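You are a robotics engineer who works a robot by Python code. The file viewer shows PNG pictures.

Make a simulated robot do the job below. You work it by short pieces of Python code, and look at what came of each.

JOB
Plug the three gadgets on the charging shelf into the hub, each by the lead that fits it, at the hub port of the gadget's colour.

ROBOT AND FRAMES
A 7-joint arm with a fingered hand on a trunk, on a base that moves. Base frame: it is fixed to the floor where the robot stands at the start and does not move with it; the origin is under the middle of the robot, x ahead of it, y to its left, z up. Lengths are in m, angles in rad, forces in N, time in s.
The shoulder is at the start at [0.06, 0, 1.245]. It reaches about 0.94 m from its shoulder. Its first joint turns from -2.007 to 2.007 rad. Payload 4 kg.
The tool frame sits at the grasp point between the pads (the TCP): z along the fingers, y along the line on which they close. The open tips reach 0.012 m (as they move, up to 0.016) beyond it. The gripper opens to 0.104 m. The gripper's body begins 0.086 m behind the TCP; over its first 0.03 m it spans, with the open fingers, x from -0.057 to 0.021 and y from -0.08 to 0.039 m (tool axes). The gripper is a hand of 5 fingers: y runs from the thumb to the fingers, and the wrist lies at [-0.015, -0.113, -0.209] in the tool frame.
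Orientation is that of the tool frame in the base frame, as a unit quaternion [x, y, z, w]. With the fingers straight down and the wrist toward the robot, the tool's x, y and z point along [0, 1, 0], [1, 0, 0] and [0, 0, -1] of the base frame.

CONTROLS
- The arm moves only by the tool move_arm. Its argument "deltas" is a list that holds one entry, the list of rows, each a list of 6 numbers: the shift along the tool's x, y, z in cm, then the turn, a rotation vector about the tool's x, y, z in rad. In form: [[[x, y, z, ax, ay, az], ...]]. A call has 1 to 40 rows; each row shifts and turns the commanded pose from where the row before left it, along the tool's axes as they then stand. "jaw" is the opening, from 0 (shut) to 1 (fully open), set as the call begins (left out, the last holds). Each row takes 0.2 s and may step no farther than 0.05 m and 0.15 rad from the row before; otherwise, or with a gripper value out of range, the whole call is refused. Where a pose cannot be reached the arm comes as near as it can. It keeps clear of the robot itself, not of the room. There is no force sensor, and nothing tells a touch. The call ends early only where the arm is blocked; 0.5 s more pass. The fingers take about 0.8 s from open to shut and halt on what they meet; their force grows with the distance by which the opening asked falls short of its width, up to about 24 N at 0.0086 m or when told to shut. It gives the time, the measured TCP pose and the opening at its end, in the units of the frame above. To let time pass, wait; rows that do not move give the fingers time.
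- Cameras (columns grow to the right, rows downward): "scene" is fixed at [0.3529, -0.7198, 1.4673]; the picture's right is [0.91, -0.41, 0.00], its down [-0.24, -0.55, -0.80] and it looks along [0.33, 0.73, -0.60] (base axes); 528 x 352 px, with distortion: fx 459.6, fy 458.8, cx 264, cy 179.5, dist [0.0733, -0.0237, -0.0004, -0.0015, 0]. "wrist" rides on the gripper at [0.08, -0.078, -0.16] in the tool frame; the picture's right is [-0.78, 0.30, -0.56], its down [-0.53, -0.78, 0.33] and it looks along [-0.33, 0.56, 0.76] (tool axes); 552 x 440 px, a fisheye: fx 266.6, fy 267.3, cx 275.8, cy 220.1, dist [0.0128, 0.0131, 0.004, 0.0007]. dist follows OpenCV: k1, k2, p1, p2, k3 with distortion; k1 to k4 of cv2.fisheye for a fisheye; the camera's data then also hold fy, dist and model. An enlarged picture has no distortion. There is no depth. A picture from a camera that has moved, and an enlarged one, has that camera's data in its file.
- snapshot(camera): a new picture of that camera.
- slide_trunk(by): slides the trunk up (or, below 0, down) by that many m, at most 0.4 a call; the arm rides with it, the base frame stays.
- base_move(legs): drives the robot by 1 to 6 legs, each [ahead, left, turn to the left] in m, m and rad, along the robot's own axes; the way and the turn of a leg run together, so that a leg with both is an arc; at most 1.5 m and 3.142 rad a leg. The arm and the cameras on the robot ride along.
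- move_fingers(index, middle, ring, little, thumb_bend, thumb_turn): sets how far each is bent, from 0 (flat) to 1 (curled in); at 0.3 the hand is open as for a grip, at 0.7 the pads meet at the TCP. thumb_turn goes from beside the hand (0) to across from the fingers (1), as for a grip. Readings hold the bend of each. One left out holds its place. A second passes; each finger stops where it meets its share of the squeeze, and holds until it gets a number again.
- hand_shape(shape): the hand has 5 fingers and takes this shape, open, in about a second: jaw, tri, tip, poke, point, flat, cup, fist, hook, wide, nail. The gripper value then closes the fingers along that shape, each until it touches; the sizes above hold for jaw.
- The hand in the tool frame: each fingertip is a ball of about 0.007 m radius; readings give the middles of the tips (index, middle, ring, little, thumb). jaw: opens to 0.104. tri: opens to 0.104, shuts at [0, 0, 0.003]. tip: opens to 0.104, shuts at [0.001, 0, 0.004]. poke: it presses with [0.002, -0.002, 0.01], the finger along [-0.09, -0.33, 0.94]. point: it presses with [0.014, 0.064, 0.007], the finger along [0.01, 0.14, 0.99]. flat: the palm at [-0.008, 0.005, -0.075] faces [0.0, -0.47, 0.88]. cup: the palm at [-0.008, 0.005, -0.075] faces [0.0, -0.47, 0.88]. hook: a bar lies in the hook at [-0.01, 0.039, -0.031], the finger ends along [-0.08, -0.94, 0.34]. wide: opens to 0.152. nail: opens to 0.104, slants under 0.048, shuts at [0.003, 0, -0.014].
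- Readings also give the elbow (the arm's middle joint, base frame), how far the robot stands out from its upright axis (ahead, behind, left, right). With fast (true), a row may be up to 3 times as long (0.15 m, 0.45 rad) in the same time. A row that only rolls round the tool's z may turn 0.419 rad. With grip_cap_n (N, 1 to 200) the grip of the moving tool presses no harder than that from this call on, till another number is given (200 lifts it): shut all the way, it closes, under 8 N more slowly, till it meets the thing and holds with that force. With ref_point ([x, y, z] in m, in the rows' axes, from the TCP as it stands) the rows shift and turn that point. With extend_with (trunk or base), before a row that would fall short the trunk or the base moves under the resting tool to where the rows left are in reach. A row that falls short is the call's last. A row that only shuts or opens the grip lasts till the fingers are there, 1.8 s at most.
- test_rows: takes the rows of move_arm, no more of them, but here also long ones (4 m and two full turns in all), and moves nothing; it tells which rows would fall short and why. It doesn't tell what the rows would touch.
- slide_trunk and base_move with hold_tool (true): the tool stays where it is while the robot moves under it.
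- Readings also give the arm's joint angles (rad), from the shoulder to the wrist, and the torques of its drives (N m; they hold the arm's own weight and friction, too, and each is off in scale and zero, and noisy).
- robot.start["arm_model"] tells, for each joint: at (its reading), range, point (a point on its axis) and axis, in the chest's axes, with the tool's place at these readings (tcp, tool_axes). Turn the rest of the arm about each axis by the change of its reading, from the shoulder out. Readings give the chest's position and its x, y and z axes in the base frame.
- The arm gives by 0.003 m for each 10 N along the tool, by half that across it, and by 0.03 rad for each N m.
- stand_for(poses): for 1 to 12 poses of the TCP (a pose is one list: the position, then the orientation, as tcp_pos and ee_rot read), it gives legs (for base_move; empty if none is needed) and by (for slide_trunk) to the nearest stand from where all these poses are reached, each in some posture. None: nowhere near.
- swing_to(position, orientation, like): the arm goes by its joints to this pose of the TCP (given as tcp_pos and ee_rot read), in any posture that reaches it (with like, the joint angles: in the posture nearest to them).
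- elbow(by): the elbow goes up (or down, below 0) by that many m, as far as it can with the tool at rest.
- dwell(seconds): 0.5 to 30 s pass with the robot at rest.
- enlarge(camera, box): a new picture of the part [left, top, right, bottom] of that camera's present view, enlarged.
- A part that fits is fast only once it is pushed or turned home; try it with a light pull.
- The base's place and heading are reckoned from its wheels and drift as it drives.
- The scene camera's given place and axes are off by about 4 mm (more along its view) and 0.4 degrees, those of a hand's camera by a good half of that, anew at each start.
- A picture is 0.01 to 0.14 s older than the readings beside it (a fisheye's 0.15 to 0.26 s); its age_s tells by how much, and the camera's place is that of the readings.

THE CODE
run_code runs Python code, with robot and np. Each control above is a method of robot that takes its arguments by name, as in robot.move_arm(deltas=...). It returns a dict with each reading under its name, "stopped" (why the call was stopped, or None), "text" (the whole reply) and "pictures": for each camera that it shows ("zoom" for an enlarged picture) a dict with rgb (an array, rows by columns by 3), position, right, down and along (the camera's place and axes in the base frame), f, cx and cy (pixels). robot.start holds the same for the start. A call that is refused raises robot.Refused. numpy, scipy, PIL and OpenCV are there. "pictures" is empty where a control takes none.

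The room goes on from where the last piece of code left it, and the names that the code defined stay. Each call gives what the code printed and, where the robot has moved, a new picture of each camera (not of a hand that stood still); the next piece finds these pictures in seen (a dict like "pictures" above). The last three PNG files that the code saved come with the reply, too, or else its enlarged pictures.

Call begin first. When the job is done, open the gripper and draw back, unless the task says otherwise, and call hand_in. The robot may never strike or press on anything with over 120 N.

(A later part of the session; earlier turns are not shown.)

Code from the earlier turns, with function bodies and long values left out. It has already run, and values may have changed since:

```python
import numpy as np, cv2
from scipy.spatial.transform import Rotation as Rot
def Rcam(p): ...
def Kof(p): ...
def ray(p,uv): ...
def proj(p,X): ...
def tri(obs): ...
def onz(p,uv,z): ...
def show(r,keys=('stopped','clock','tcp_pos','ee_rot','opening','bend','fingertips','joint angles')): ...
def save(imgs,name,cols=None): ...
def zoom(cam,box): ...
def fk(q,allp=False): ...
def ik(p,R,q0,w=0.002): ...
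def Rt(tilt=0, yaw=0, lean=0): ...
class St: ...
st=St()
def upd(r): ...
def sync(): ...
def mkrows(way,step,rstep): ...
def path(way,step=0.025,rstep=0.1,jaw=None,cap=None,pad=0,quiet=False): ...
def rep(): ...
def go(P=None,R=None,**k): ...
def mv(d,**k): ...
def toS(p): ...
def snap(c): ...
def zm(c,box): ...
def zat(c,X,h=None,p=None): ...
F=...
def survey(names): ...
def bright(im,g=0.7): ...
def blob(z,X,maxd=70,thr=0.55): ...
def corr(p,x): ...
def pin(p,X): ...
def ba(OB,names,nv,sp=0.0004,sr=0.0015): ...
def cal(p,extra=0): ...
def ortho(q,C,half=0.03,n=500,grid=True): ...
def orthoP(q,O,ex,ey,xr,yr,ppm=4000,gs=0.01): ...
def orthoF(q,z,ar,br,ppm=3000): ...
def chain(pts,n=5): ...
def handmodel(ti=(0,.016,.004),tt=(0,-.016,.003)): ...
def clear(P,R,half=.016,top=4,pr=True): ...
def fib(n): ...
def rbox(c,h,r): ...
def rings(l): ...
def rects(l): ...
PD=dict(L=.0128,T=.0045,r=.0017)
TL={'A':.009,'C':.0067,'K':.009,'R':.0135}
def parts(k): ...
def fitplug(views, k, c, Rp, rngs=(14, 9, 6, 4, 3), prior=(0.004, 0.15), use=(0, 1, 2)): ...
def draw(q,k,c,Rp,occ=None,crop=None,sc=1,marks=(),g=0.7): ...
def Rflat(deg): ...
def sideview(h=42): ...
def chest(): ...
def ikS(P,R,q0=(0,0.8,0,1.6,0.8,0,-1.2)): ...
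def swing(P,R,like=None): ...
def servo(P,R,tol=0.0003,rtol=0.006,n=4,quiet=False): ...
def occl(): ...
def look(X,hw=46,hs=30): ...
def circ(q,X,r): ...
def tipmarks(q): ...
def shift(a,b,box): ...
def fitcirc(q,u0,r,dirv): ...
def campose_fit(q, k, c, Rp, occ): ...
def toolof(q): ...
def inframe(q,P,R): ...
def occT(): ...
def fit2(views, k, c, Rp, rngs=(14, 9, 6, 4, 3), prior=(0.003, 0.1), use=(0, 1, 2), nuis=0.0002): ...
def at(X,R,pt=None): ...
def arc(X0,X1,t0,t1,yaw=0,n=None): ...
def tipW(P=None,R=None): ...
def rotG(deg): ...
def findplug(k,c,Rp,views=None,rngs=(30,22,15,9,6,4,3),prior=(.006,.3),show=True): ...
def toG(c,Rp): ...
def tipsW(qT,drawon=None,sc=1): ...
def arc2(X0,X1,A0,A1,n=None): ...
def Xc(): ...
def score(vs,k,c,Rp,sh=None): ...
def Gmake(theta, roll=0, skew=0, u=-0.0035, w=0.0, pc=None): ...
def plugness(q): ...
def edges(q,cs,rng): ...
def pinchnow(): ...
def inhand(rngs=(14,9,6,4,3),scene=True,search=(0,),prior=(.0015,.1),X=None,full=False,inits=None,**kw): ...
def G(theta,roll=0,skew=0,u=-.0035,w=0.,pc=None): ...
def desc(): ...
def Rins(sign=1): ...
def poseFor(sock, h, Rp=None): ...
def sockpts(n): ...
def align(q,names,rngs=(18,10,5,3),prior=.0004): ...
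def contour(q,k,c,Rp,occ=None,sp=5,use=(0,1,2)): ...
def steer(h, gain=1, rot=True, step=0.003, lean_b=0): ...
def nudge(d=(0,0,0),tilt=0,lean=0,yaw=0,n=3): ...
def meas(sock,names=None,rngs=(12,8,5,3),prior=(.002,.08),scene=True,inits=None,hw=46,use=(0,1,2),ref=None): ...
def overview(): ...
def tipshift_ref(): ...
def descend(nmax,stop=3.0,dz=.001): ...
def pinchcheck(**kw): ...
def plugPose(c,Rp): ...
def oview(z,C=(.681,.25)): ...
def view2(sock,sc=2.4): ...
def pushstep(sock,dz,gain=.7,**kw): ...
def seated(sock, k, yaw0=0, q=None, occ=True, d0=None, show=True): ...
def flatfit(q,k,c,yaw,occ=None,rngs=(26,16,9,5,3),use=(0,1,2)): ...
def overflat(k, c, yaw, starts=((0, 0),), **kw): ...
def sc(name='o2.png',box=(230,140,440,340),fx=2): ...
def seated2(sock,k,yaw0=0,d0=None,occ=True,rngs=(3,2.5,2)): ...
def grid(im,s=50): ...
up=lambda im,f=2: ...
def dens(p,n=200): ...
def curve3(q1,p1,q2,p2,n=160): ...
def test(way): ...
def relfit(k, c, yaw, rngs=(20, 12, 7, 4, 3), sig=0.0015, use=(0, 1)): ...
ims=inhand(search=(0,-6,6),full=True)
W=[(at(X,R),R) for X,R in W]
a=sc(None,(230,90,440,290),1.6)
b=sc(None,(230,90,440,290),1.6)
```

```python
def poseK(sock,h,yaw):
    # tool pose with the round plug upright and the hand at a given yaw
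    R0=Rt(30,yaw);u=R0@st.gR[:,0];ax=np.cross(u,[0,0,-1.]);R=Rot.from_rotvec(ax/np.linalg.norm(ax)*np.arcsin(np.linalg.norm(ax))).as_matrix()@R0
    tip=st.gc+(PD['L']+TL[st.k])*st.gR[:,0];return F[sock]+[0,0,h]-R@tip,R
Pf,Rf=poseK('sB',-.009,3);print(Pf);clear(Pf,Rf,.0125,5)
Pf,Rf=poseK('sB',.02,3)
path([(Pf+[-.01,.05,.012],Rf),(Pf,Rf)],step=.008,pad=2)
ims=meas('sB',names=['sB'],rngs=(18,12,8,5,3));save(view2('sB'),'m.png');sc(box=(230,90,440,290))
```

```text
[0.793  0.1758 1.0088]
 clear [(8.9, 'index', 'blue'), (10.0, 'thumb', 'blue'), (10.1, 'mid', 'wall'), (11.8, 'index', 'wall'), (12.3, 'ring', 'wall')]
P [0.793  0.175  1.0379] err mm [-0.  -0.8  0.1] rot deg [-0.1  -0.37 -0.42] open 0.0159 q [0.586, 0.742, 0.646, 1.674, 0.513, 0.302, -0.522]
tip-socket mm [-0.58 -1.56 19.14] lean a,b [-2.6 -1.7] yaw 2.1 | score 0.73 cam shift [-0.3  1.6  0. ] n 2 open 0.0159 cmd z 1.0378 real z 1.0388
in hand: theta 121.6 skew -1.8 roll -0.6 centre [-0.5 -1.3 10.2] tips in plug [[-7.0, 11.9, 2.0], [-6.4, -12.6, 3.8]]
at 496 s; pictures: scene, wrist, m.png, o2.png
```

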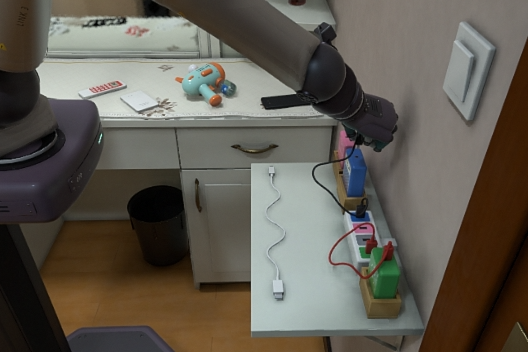

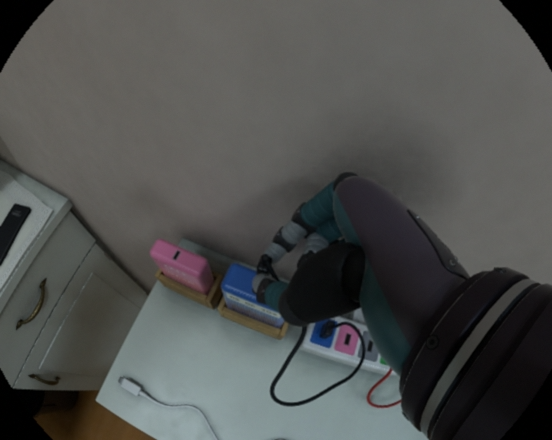

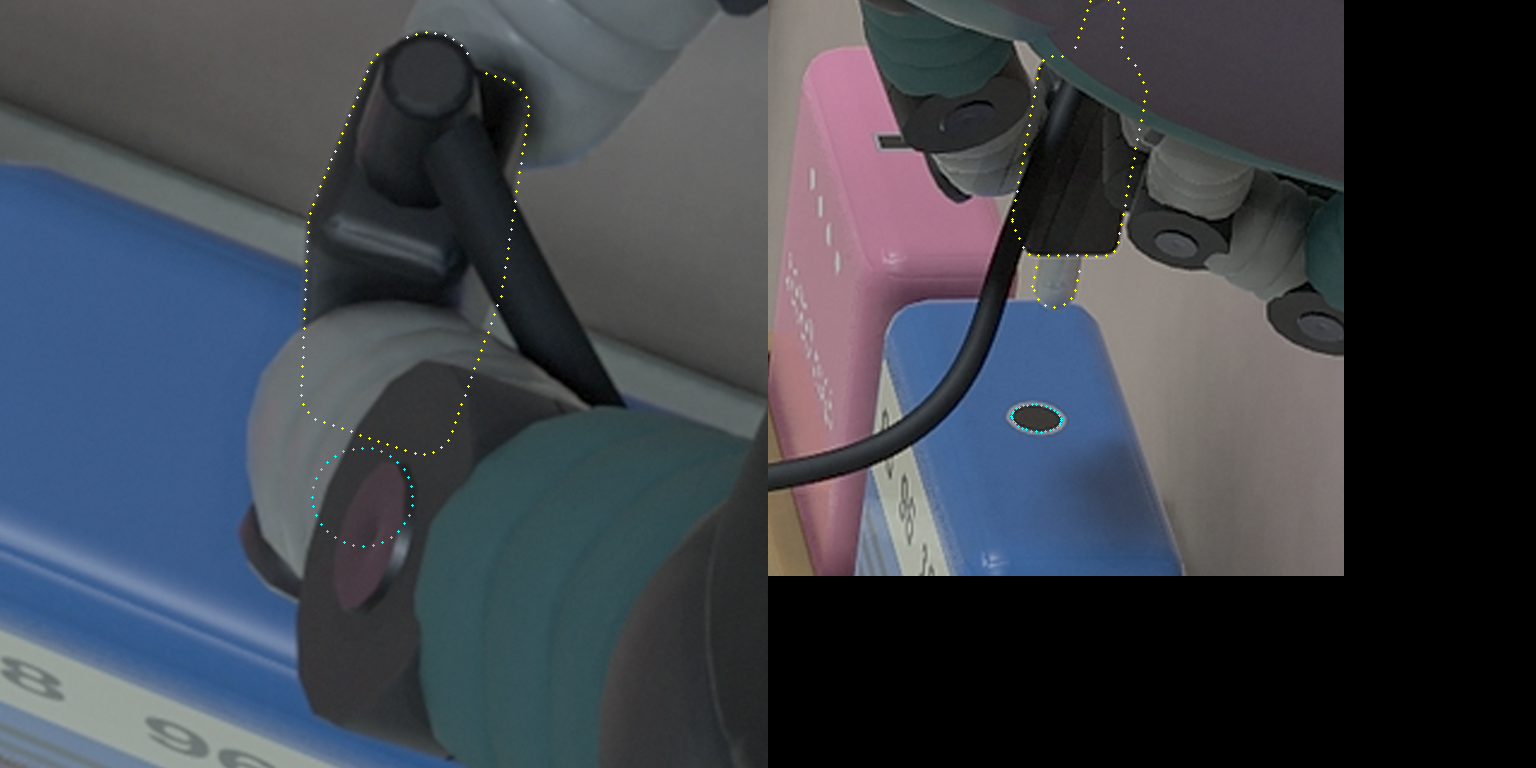

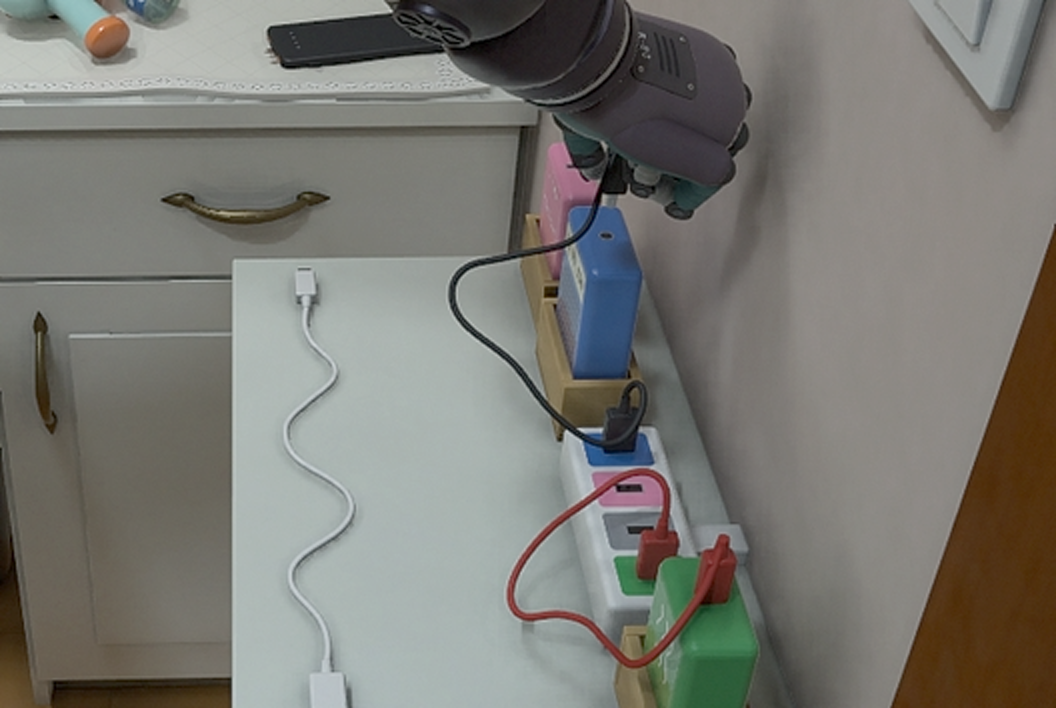

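```python
def meas2(sock,refs,rngs=(10,7,5,3),prior=(.002,.04),use=(0,1,2)):
    upd(robot.dwell(seconds=.5));X=st.P+st.R@(st.gc+.008*st.gR[:,0]);pw=snap('wrist')
    qw=cal(zat('wrist',X,46,pw));qs=cal(zat('scene',X,30));A_=np.eye(3)*.003;b_=np.zeros(3);ns=[];st.qrs=[]
    for n in refs:
        q0=cal(zat('wrist',F[n],46,pw));qr,x,m=align(q0,[n],prior=.001);d=F[n]-qr['position'];d/=np.linalg.norm(d);M=(np.eye(3)-np.outer(d,d))*(m>=12);A_+=M;b_+=M@(qr['position']-qw['position']);ns.append(m);st.qrs.append(qr)
    x=np.linalg.solve(A_,b_);qw['position']=qw['position']+x
    P,R=toolof(qw);o=occT();o=np.c_[P+o[:,:3]@R.T,o[:,3]];vs=[(qw,o,0),(qs,o,0)]
    c,Rp,sh,e=fit2(vs,st.k,P+R@st.gc,R@st.gR,rngs,prior,use=use);s=score(vs,st.k,c,Rp)
    st.gc=R.T@(c-P);st.gR=R.T@Rp;st.wc,st.wR,st.wP,st.wRt=c,Rp,P,R;st.vsW=[qw,qs];st.score=s
    st.tip=c+(PD['L']+TL[st.k])*Rp[:,0]-F[sock];u=Rp[:,0];v=Rp[:,1]
    print(f'tip-socket mm {(1000*st.tip).round(2)} lean a,b {np.degrees(np.arcsin(u[:2])).round(1)} yaw {np.degrees(np.arctan(v[1]/v[0])):.1f} | score {s:.2f} cam shift {(1000*x).round(1)} n {ns} open {st.r["opening"]} cmd z {st.cP[2]:.4f} real z {P[2]:.4f}');desc()
meas2('sB',['sP','hP']);meas2('sB',['sP','hP']);save(view2('sB'),'m.png')
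```

```text
tip-socket mm [-0.96 -2.96 20.17] lean a,b [-1.7 -1.5] yaw 1.5 | score 0.73 cam shift [-0.7  0.3 -0.4] n [40, 40] open 0.0159 cmd z 1.0378 real z 1.0385
in hand: theta 121.4 skew -0.9 roll -1.2 centre [ 0.1 -1.7  8.9] tips in plug [[-5.4, 12.5, 1.6], [-5.2, -12.1, 3.7]]
tip-socket mm [-0.97 -2.94 20.01] lean a,b [-1.8 -1.4] yaw 1.6 | score 0.73 cam shift [-0.7  0.3 -0.3] n [40, 40] open 0.0159 cmd z 1.0378 real z 1.0384
in hand: theta 121.3 skew -1.0 roll -1.1 centre [ 0.  -1.7  9. ] tips in plug [[-5.6, 12.4, 1.6], [-5.4, -12.2, 3.7]]
at 497 s; pictures: scene, wrist, m.png
```

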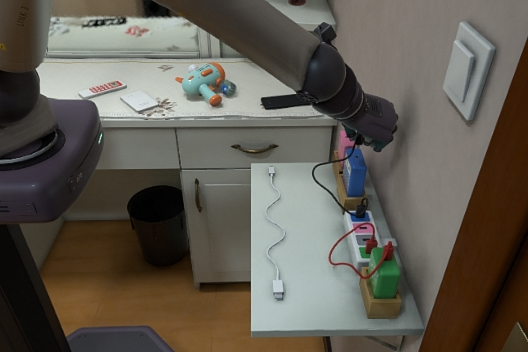

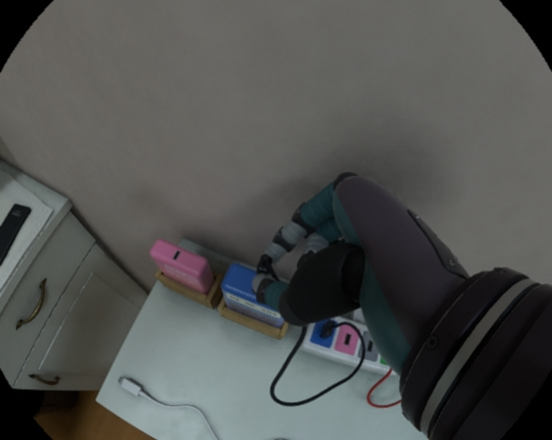

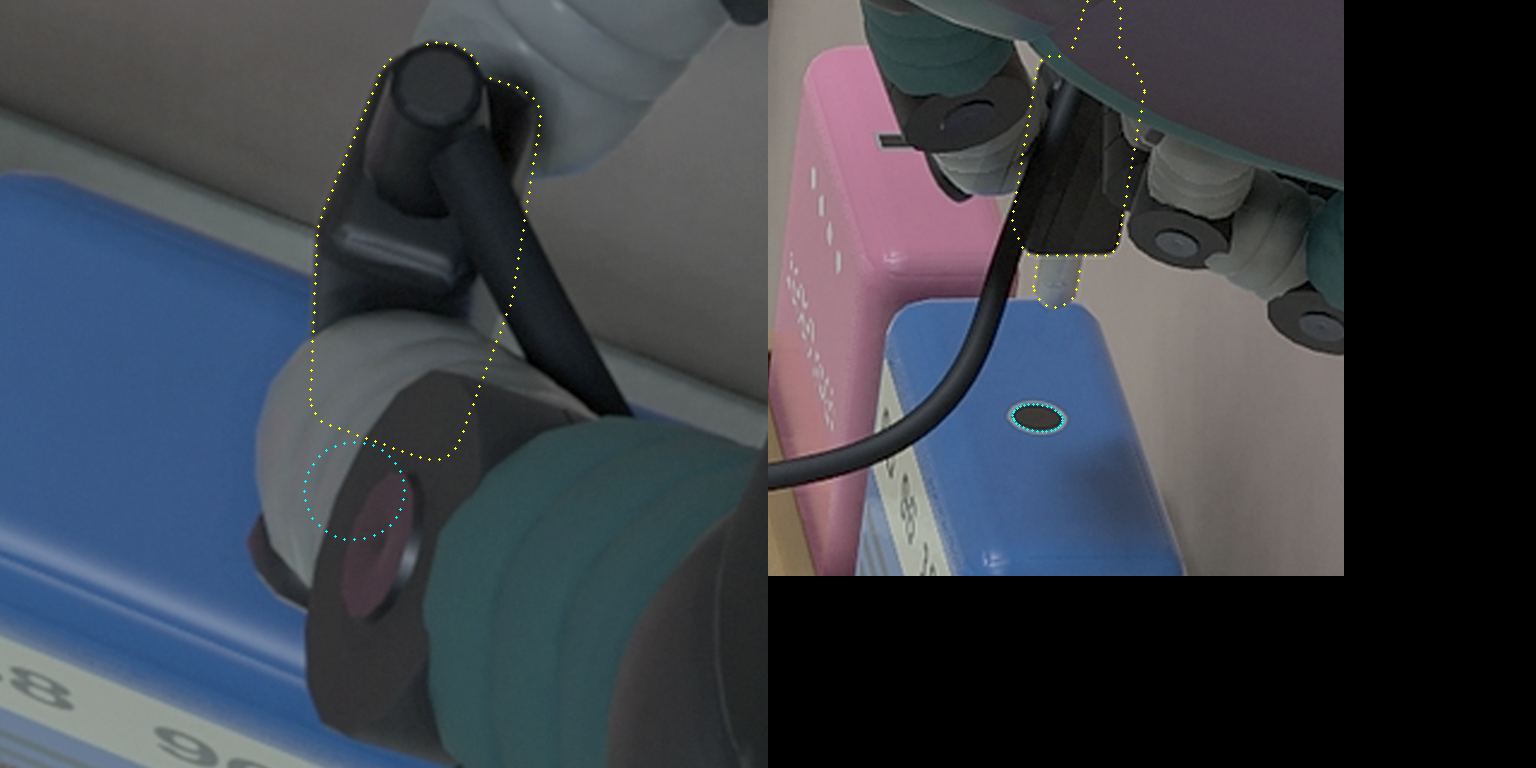

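```python
steer(.007);meas2('sB',['sP','hP']);save(view2('sB'),'m0.png')
steer(.002,rot=False);meas2('sB',['sP','hP']);save(view2('sB'),'m.png')
```

```text
tip-socket mm [0.67 0.57 7.38] lean a,b [-0.4 -0.3] yaw 1.2 | score 0.74 cam shift [-0.2 -1.1  0.3] n [40, 40] open 0.0159 cmd z 1.0248 real z 1.0255
in hand: theta 121.2 skew -1.0 roll -1.6 centre [ 0.2 -1.7  8.8] tips in plug [[-5.3, 12.5, 1.5], [-5.1, -12.1, 3.8]]
tip-socket mm [0.13 0.34 1.42] lean a,b [0.3 0.1] yaw 0.8 | score 0.68 cam shift [-0.2 -1.   1.1] n [40, 40] open 0.0159 cmd z 1.0194 real z 1.0194
in hand: theta 120.9 skew -0.3 roll -1.9 centre [ 0.2 -1.6  8.6] tips in plug [[-5.0, 12.4, 1.4], [-5.1, -12.1, 3.8]]
at 500 s; pictures: scene, wrist, m0.png, m.png
```

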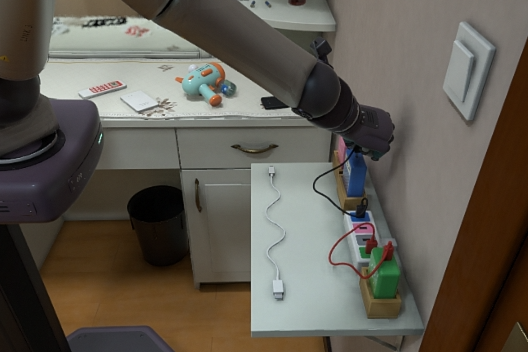

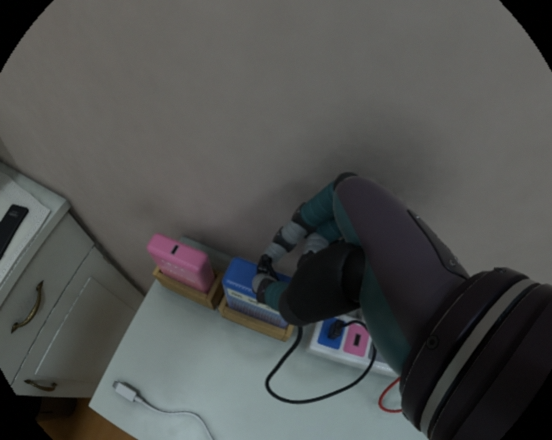

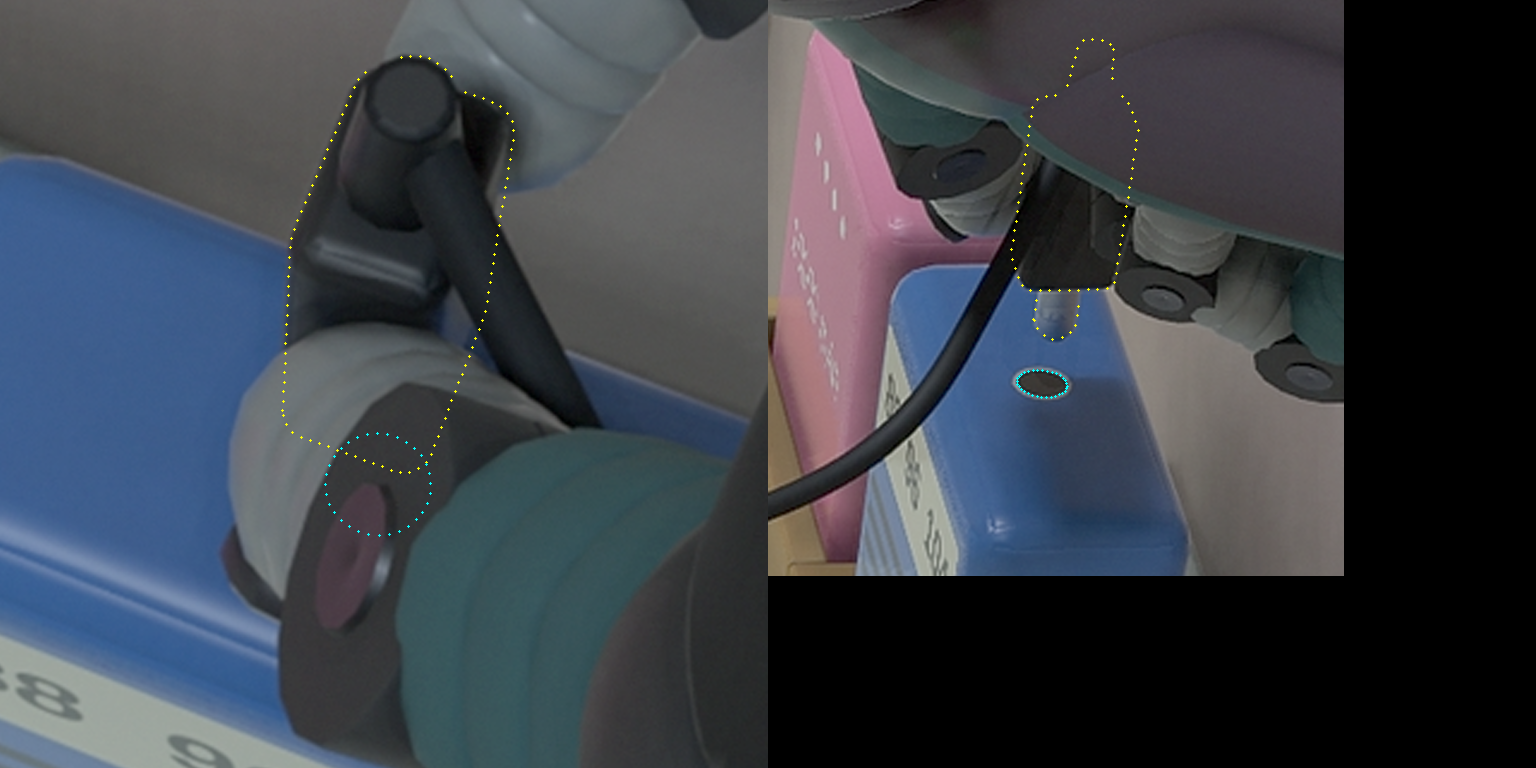

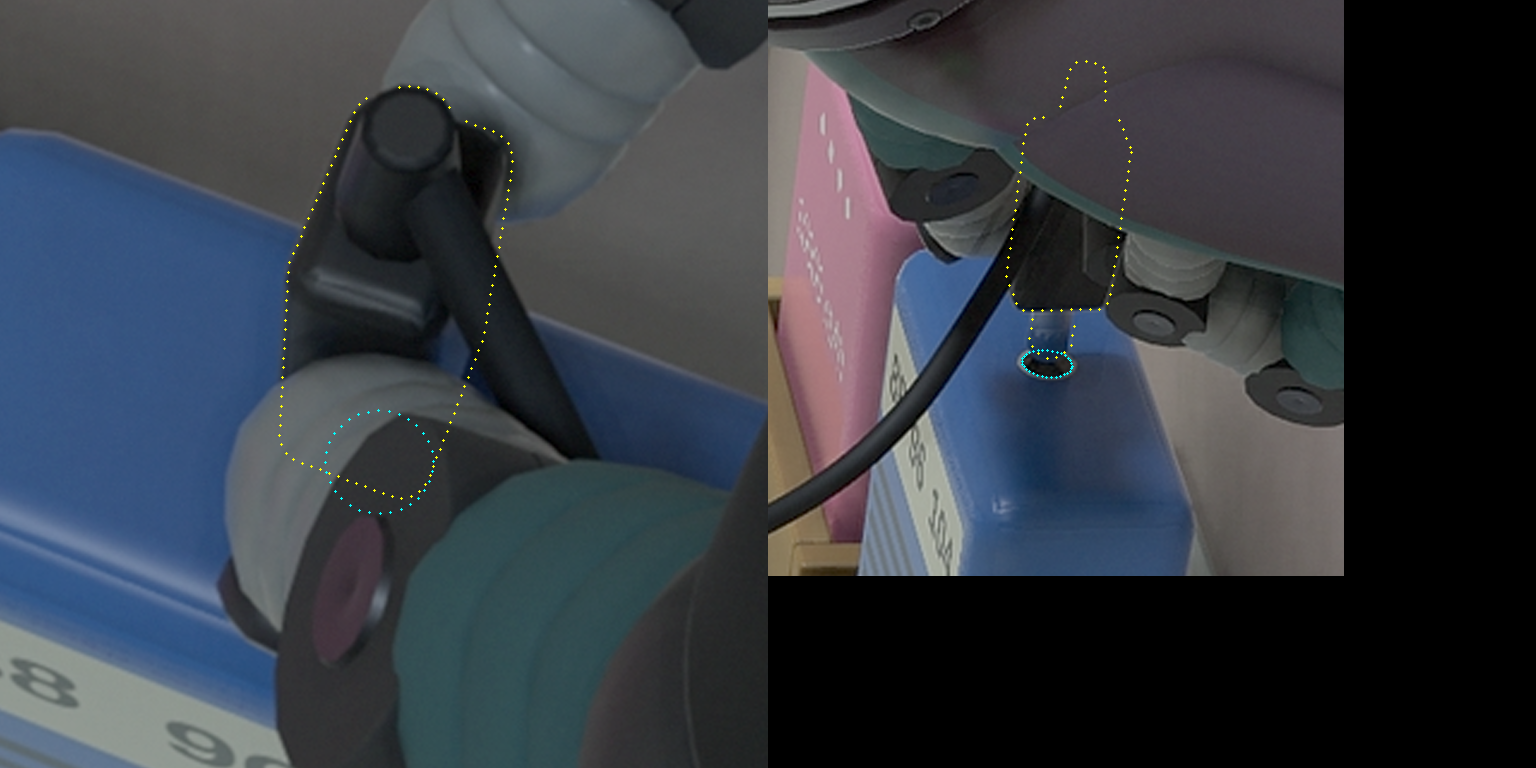

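```python
st.zmin=F['sB'][2]-.0005
nudge((-.1,-.3,-3.4),n=4);meas2('sB',['sP','hP']);save(view2('sB'),'m0.png');print(st.r['joint torques'])
nudge((0,0,-2.4),n=4);meas2('sB',['sP','hP']);save(view2('sB'),'m.png');print(st.r['joint torques'])
```

```text
tip-socket mm [ 0.04 -0.6   0.04] lean a,b [-0.2 -0.2] yaw 0.7 | score 0.63 cam shift [-0.9 -2.4  0.4] n [40, 40] open 0.016 cmd z 1.0160 real z 1.0176
in hand: theta 121.2 skew -0.8 roll -2.0 centre [ 0.4 -1.7  8.3] tips in plug [[-4.7, 12.5, 1.4], [-4.8, -12.7, 2.9]]
[0.37, -17.89, 2.78, -4.27, 0.27, -0.11, -0.04]
tip-socket mm [-0.44 -1.05 -1.46] lean a,b [-1.4 -1.7] yaw 1.8 | score 0.68 cam shift [ 0.2 -0.4  0.6] n [40, 40] open 0.0136 cmd z 1.0136 real z 1.0153
in hand: theta 122.6 skew -2.0 roll -0.8 centre [ 0.7 -2.2  7.6] tips in plug [[-4.1, 11.7, 1.8], [-4.8, -10.9, 1.9]]
[0.24, -16.91, 2.4, -3.74, 0.06, -0.08, -0.08]
at 504 s; pictures: scene, wrist, m0.png, m.png
```

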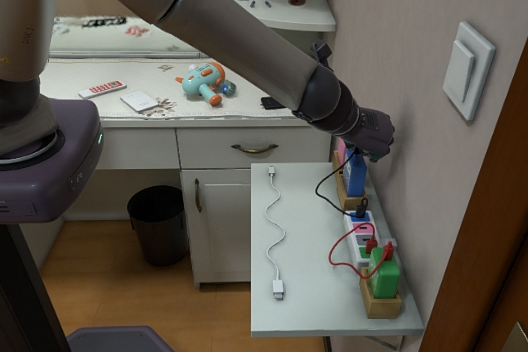

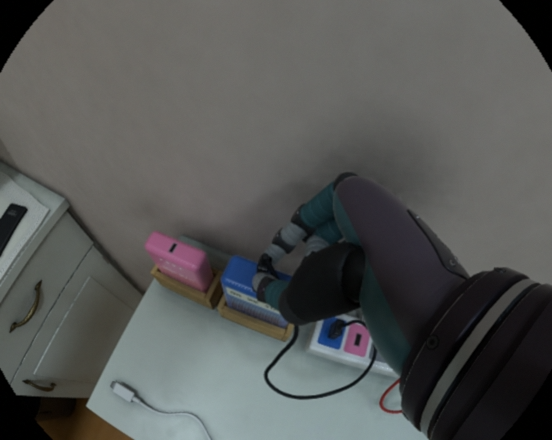

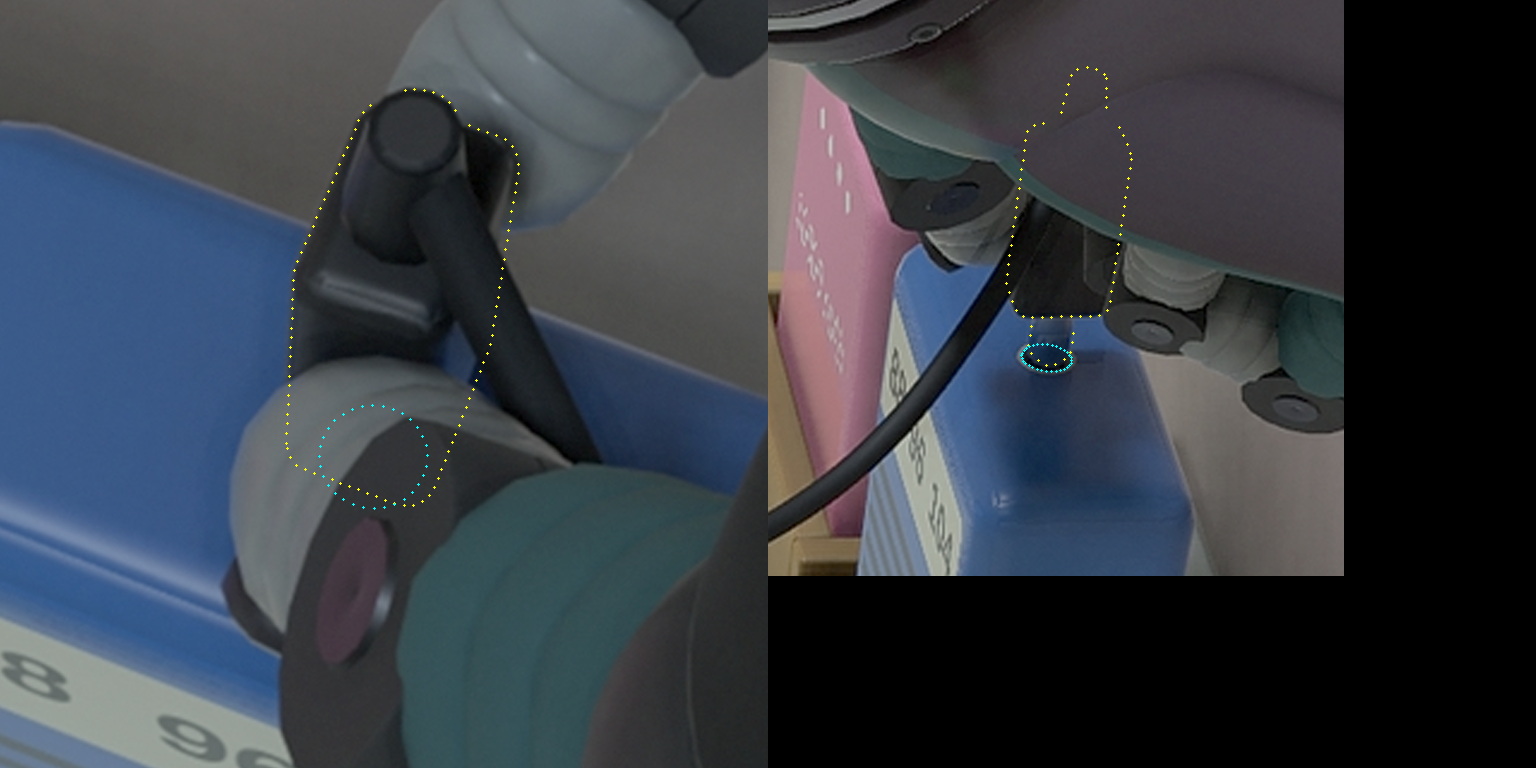

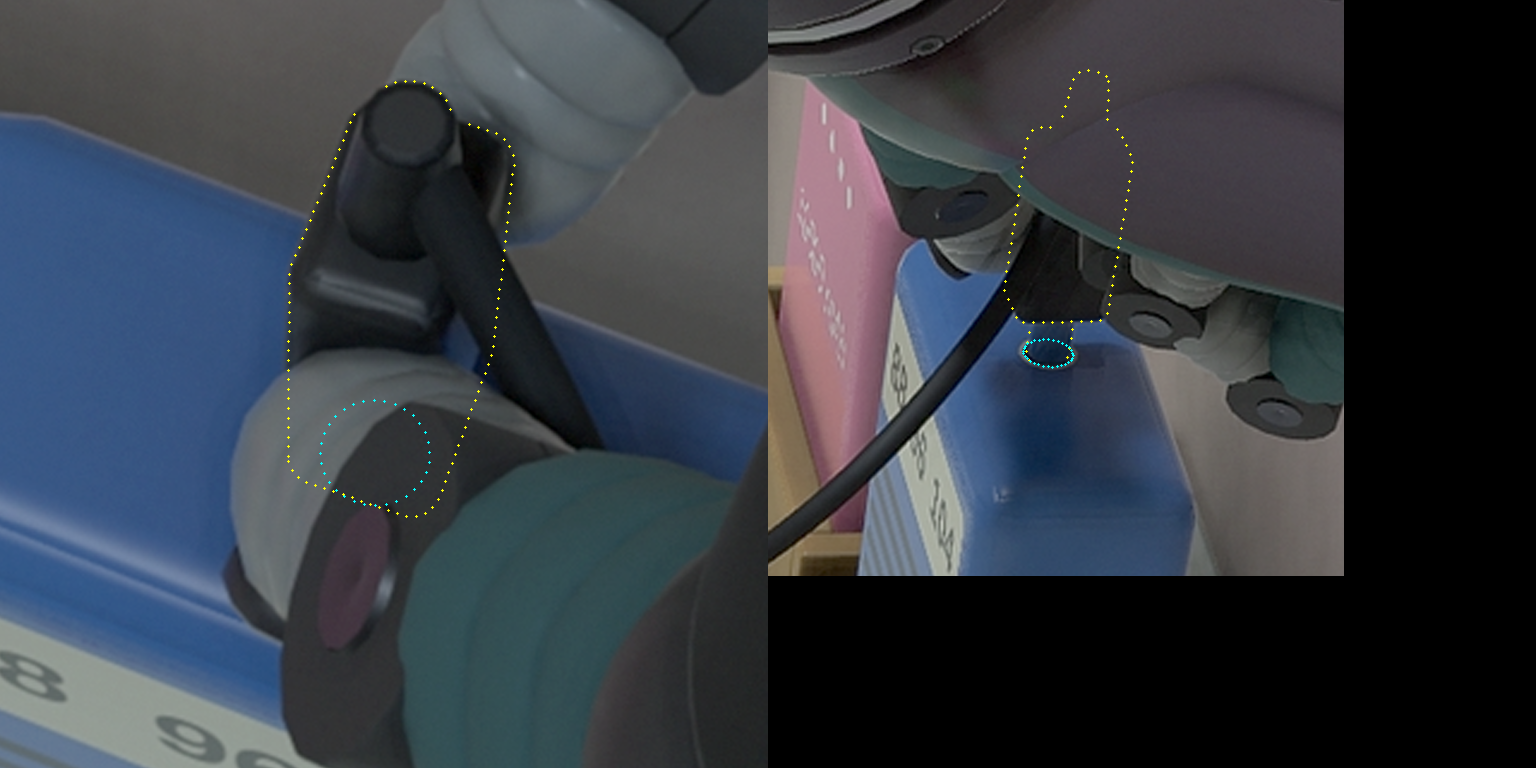

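```python
nudge((0,.6,-2),n=4);meas2('sB',['sP','hP']);save(view2('sB'),'m0.png');print(st.r['joint torques'])
```

```text
tip-socket mm [-0.7  -1.16 -1.91] lean a,b [-0.4 -0.8] yaw 1.7 | score 0.64 cam shift [0.1 0.1 0.4] n [40, 40] open 0.0136 cmd z 1.0116 real z 1.0143
in hand: theta 121.8 skew -1.2 roll -0.9 centre [ 0.9 -2.2  7. ] tips in plug [[-3.4, 11.8, 1.6], [-4.4, -10.8, 1.7]]
[-0.12, -15.97, 2.15, -3.05, -0.08, 0.04, -0.12]
at 506 s; pictures: scene, wrist, m0.png
```

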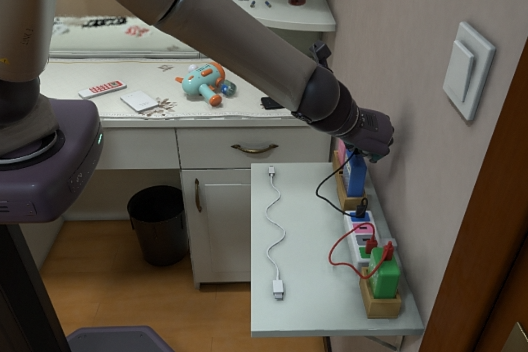

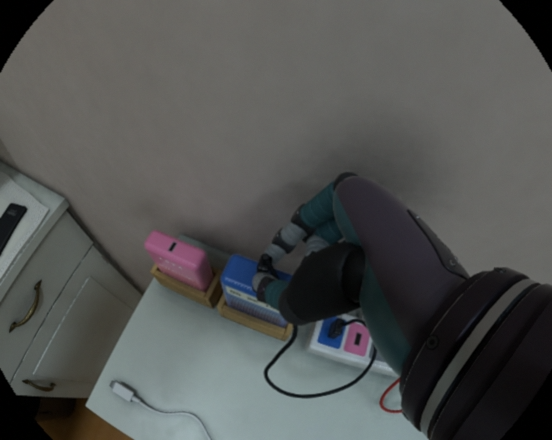

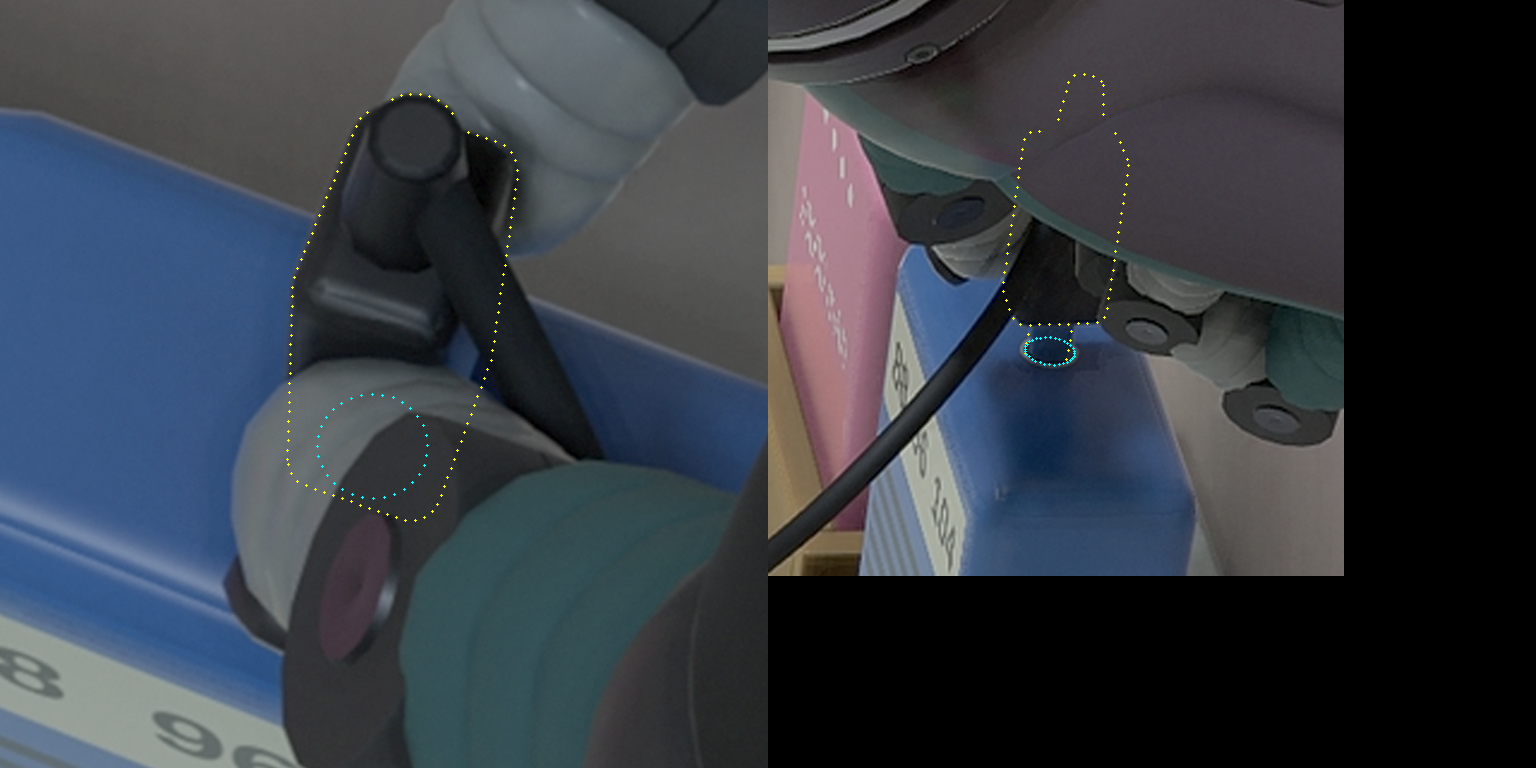

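```python
go(cap=10,jaw=0,pad=1,quiet=True)
nudge((0,.2,-2),n=4);meas2('sB',['sP','hP']);save(view2('sB'),'m0.png');print(st.r['joint torques'])
nudge((0,0,-2),n=4);meas2('sB',['sP','hP']);save(view2('sB'),'m.png');print(st.r['joint torques'])
```

```text
tip-socket mm [-0.06 -0.85 -3.09] lean a,b [ 0.4 -1.7] yaw 1.8 | score 0.65 cam shift [-1.1 -1.  -0.9] n [40, 40] open 0.0128 cmd z 1.0096 real z 1.0131
in hand: theta 122.7 skew -0.5 roll -0.8 centre [ 1.1 -2.   7. ] tips in plug [[-3.8, 10.8, 1.4], [-4.4, -10.9, 2.0]]
[-0.15, -15.26, 2.05, -2.52, -0.15, 0.11, -0.14]
tip-socket mm [-0.21 -1.04 -4.12] lean a,b [-0.9 -1.9] yaw 0.9 | score 0.64 cam shift [ 0.7 -0.4  0.9] n [40, 40] open 0.0129 cmd z 1.0076 real z 1.0114
in hand: theta 122.9 skew -1.7 roll -1.7 centre [ 1.5 -2.   6.6] tips in plug [[-3.4, 10.8, 1.3], [-3.0, -11.2, 2.0]]
[-0.49, -13.93, 1.47, -1.62, -0.4, 0.19, -0.22]
at 510 s; pictures: scene, wrist, m0.png, m.png
```

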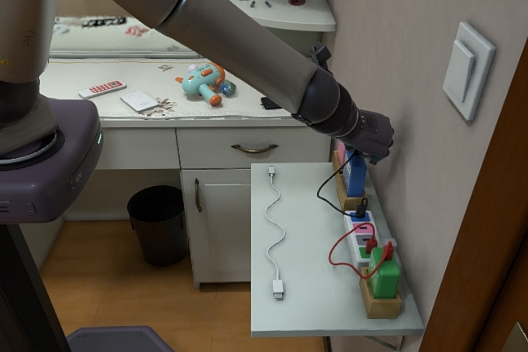

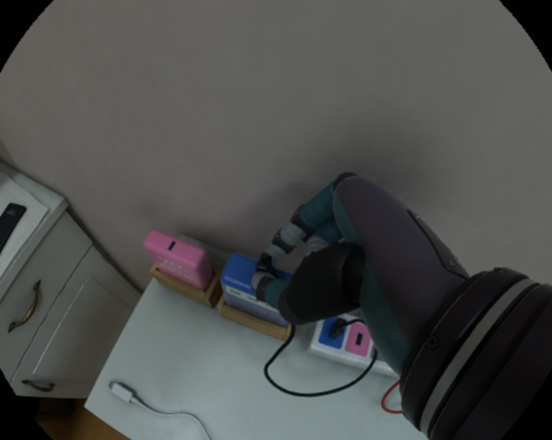

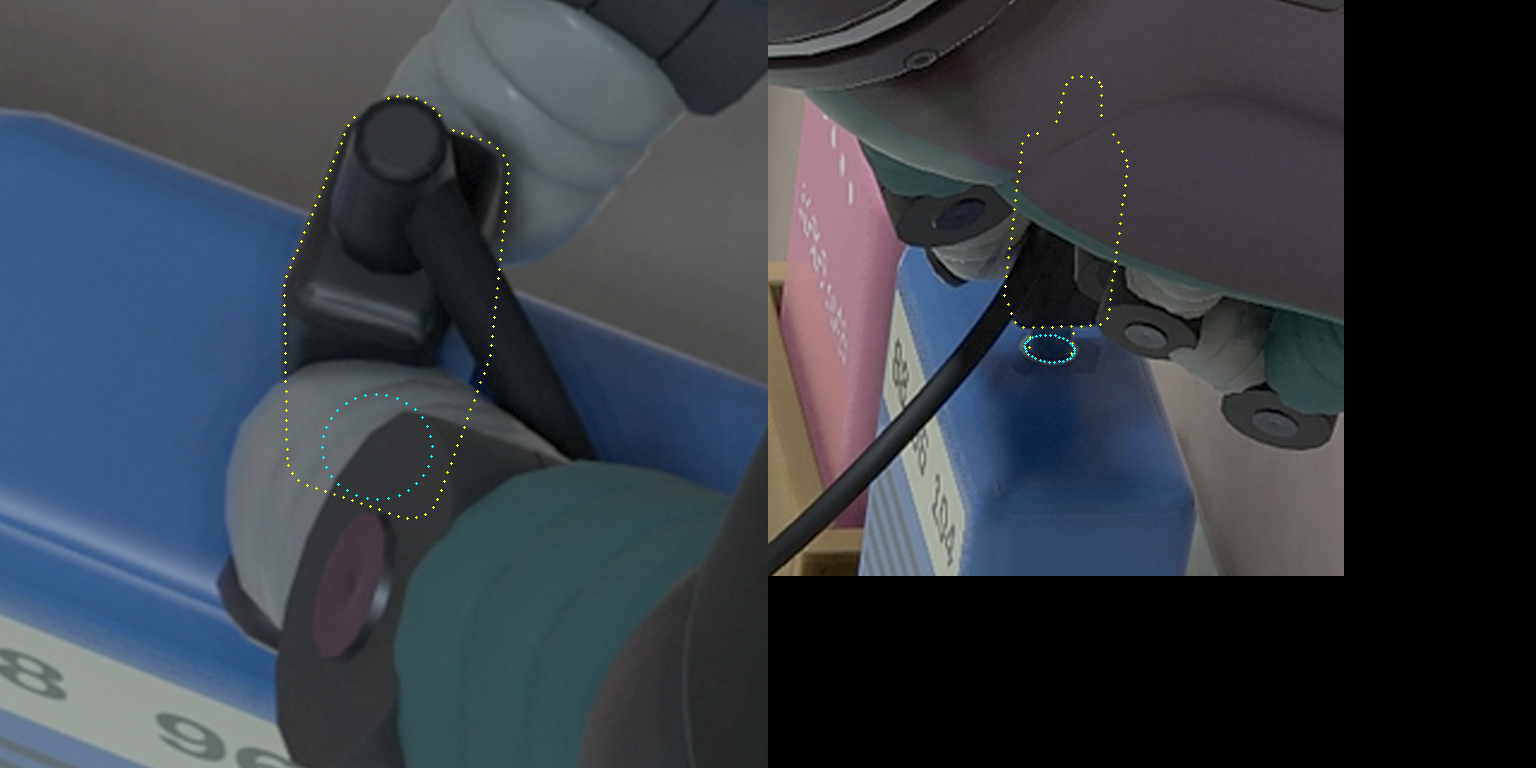

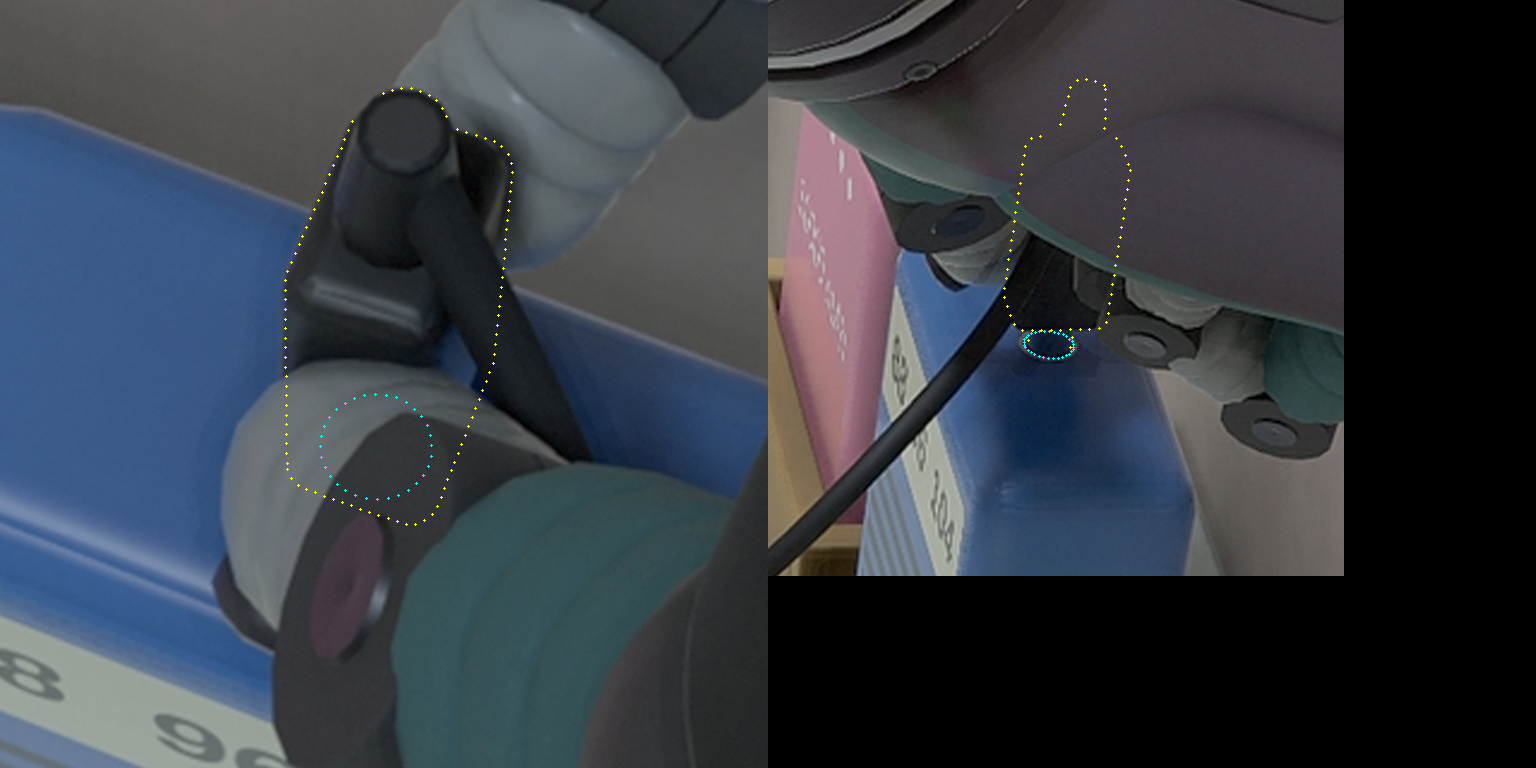

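```python
nudge((-.1,-.4,-2),n=4);meas2('sB',['sP','hP']);save(view2('sB'),'m0.png');print(st.r['joint torques'])
nudge((0,0,-2),n=4);meas2('sB',['sP','hP'],rngs=(14,10,7,5,3));save(view2('sB'),'m.png');print(st.r['joint torques'])
```

```text
tip-socket mm [-0.5  -1.08 -4.38] lean a,b [-0.8 -1.8] yaw -0.1 | score 0.60 cam shift [ 0.7 -0.9  1.7] n [40, 40] open 0.0131 cmd z 1.0056 real z 1.0107
in hand: theta 122.9 skew -1.7 roll -2.8 centre [ 1.7 -2.2  6.2] tips in plug [[-3.0, 11.0, 1.1], [-2.5, -11.0, 2.2]]
[-0.48, -13.54, 1.29, -1.29, -0.47, 0.2, -0.28]
tip-socket mm [-1.91 -1.66 -4.92] lean a,b [-0.5 -2.2] yaw 0.4 | score 0.58 cam shift [-0.4 -0.7  0.8] n [40, 40] open 0.0131 cmd z 1.0036 real z 1.0074
in hand: theta 123.2 skew -1.4 roll -2.3 centre [ 2.8 -3.6  3.6] tips in plug [[-0.1, 12.4, 0.6], [0.2, -9.5, 1.5]]
[-0.48, -14.45, 1.92, -1.74, -0.28, 0.18, -0.19]
at 513 s; pictures: scene, wrist, m0.png, m.png
```

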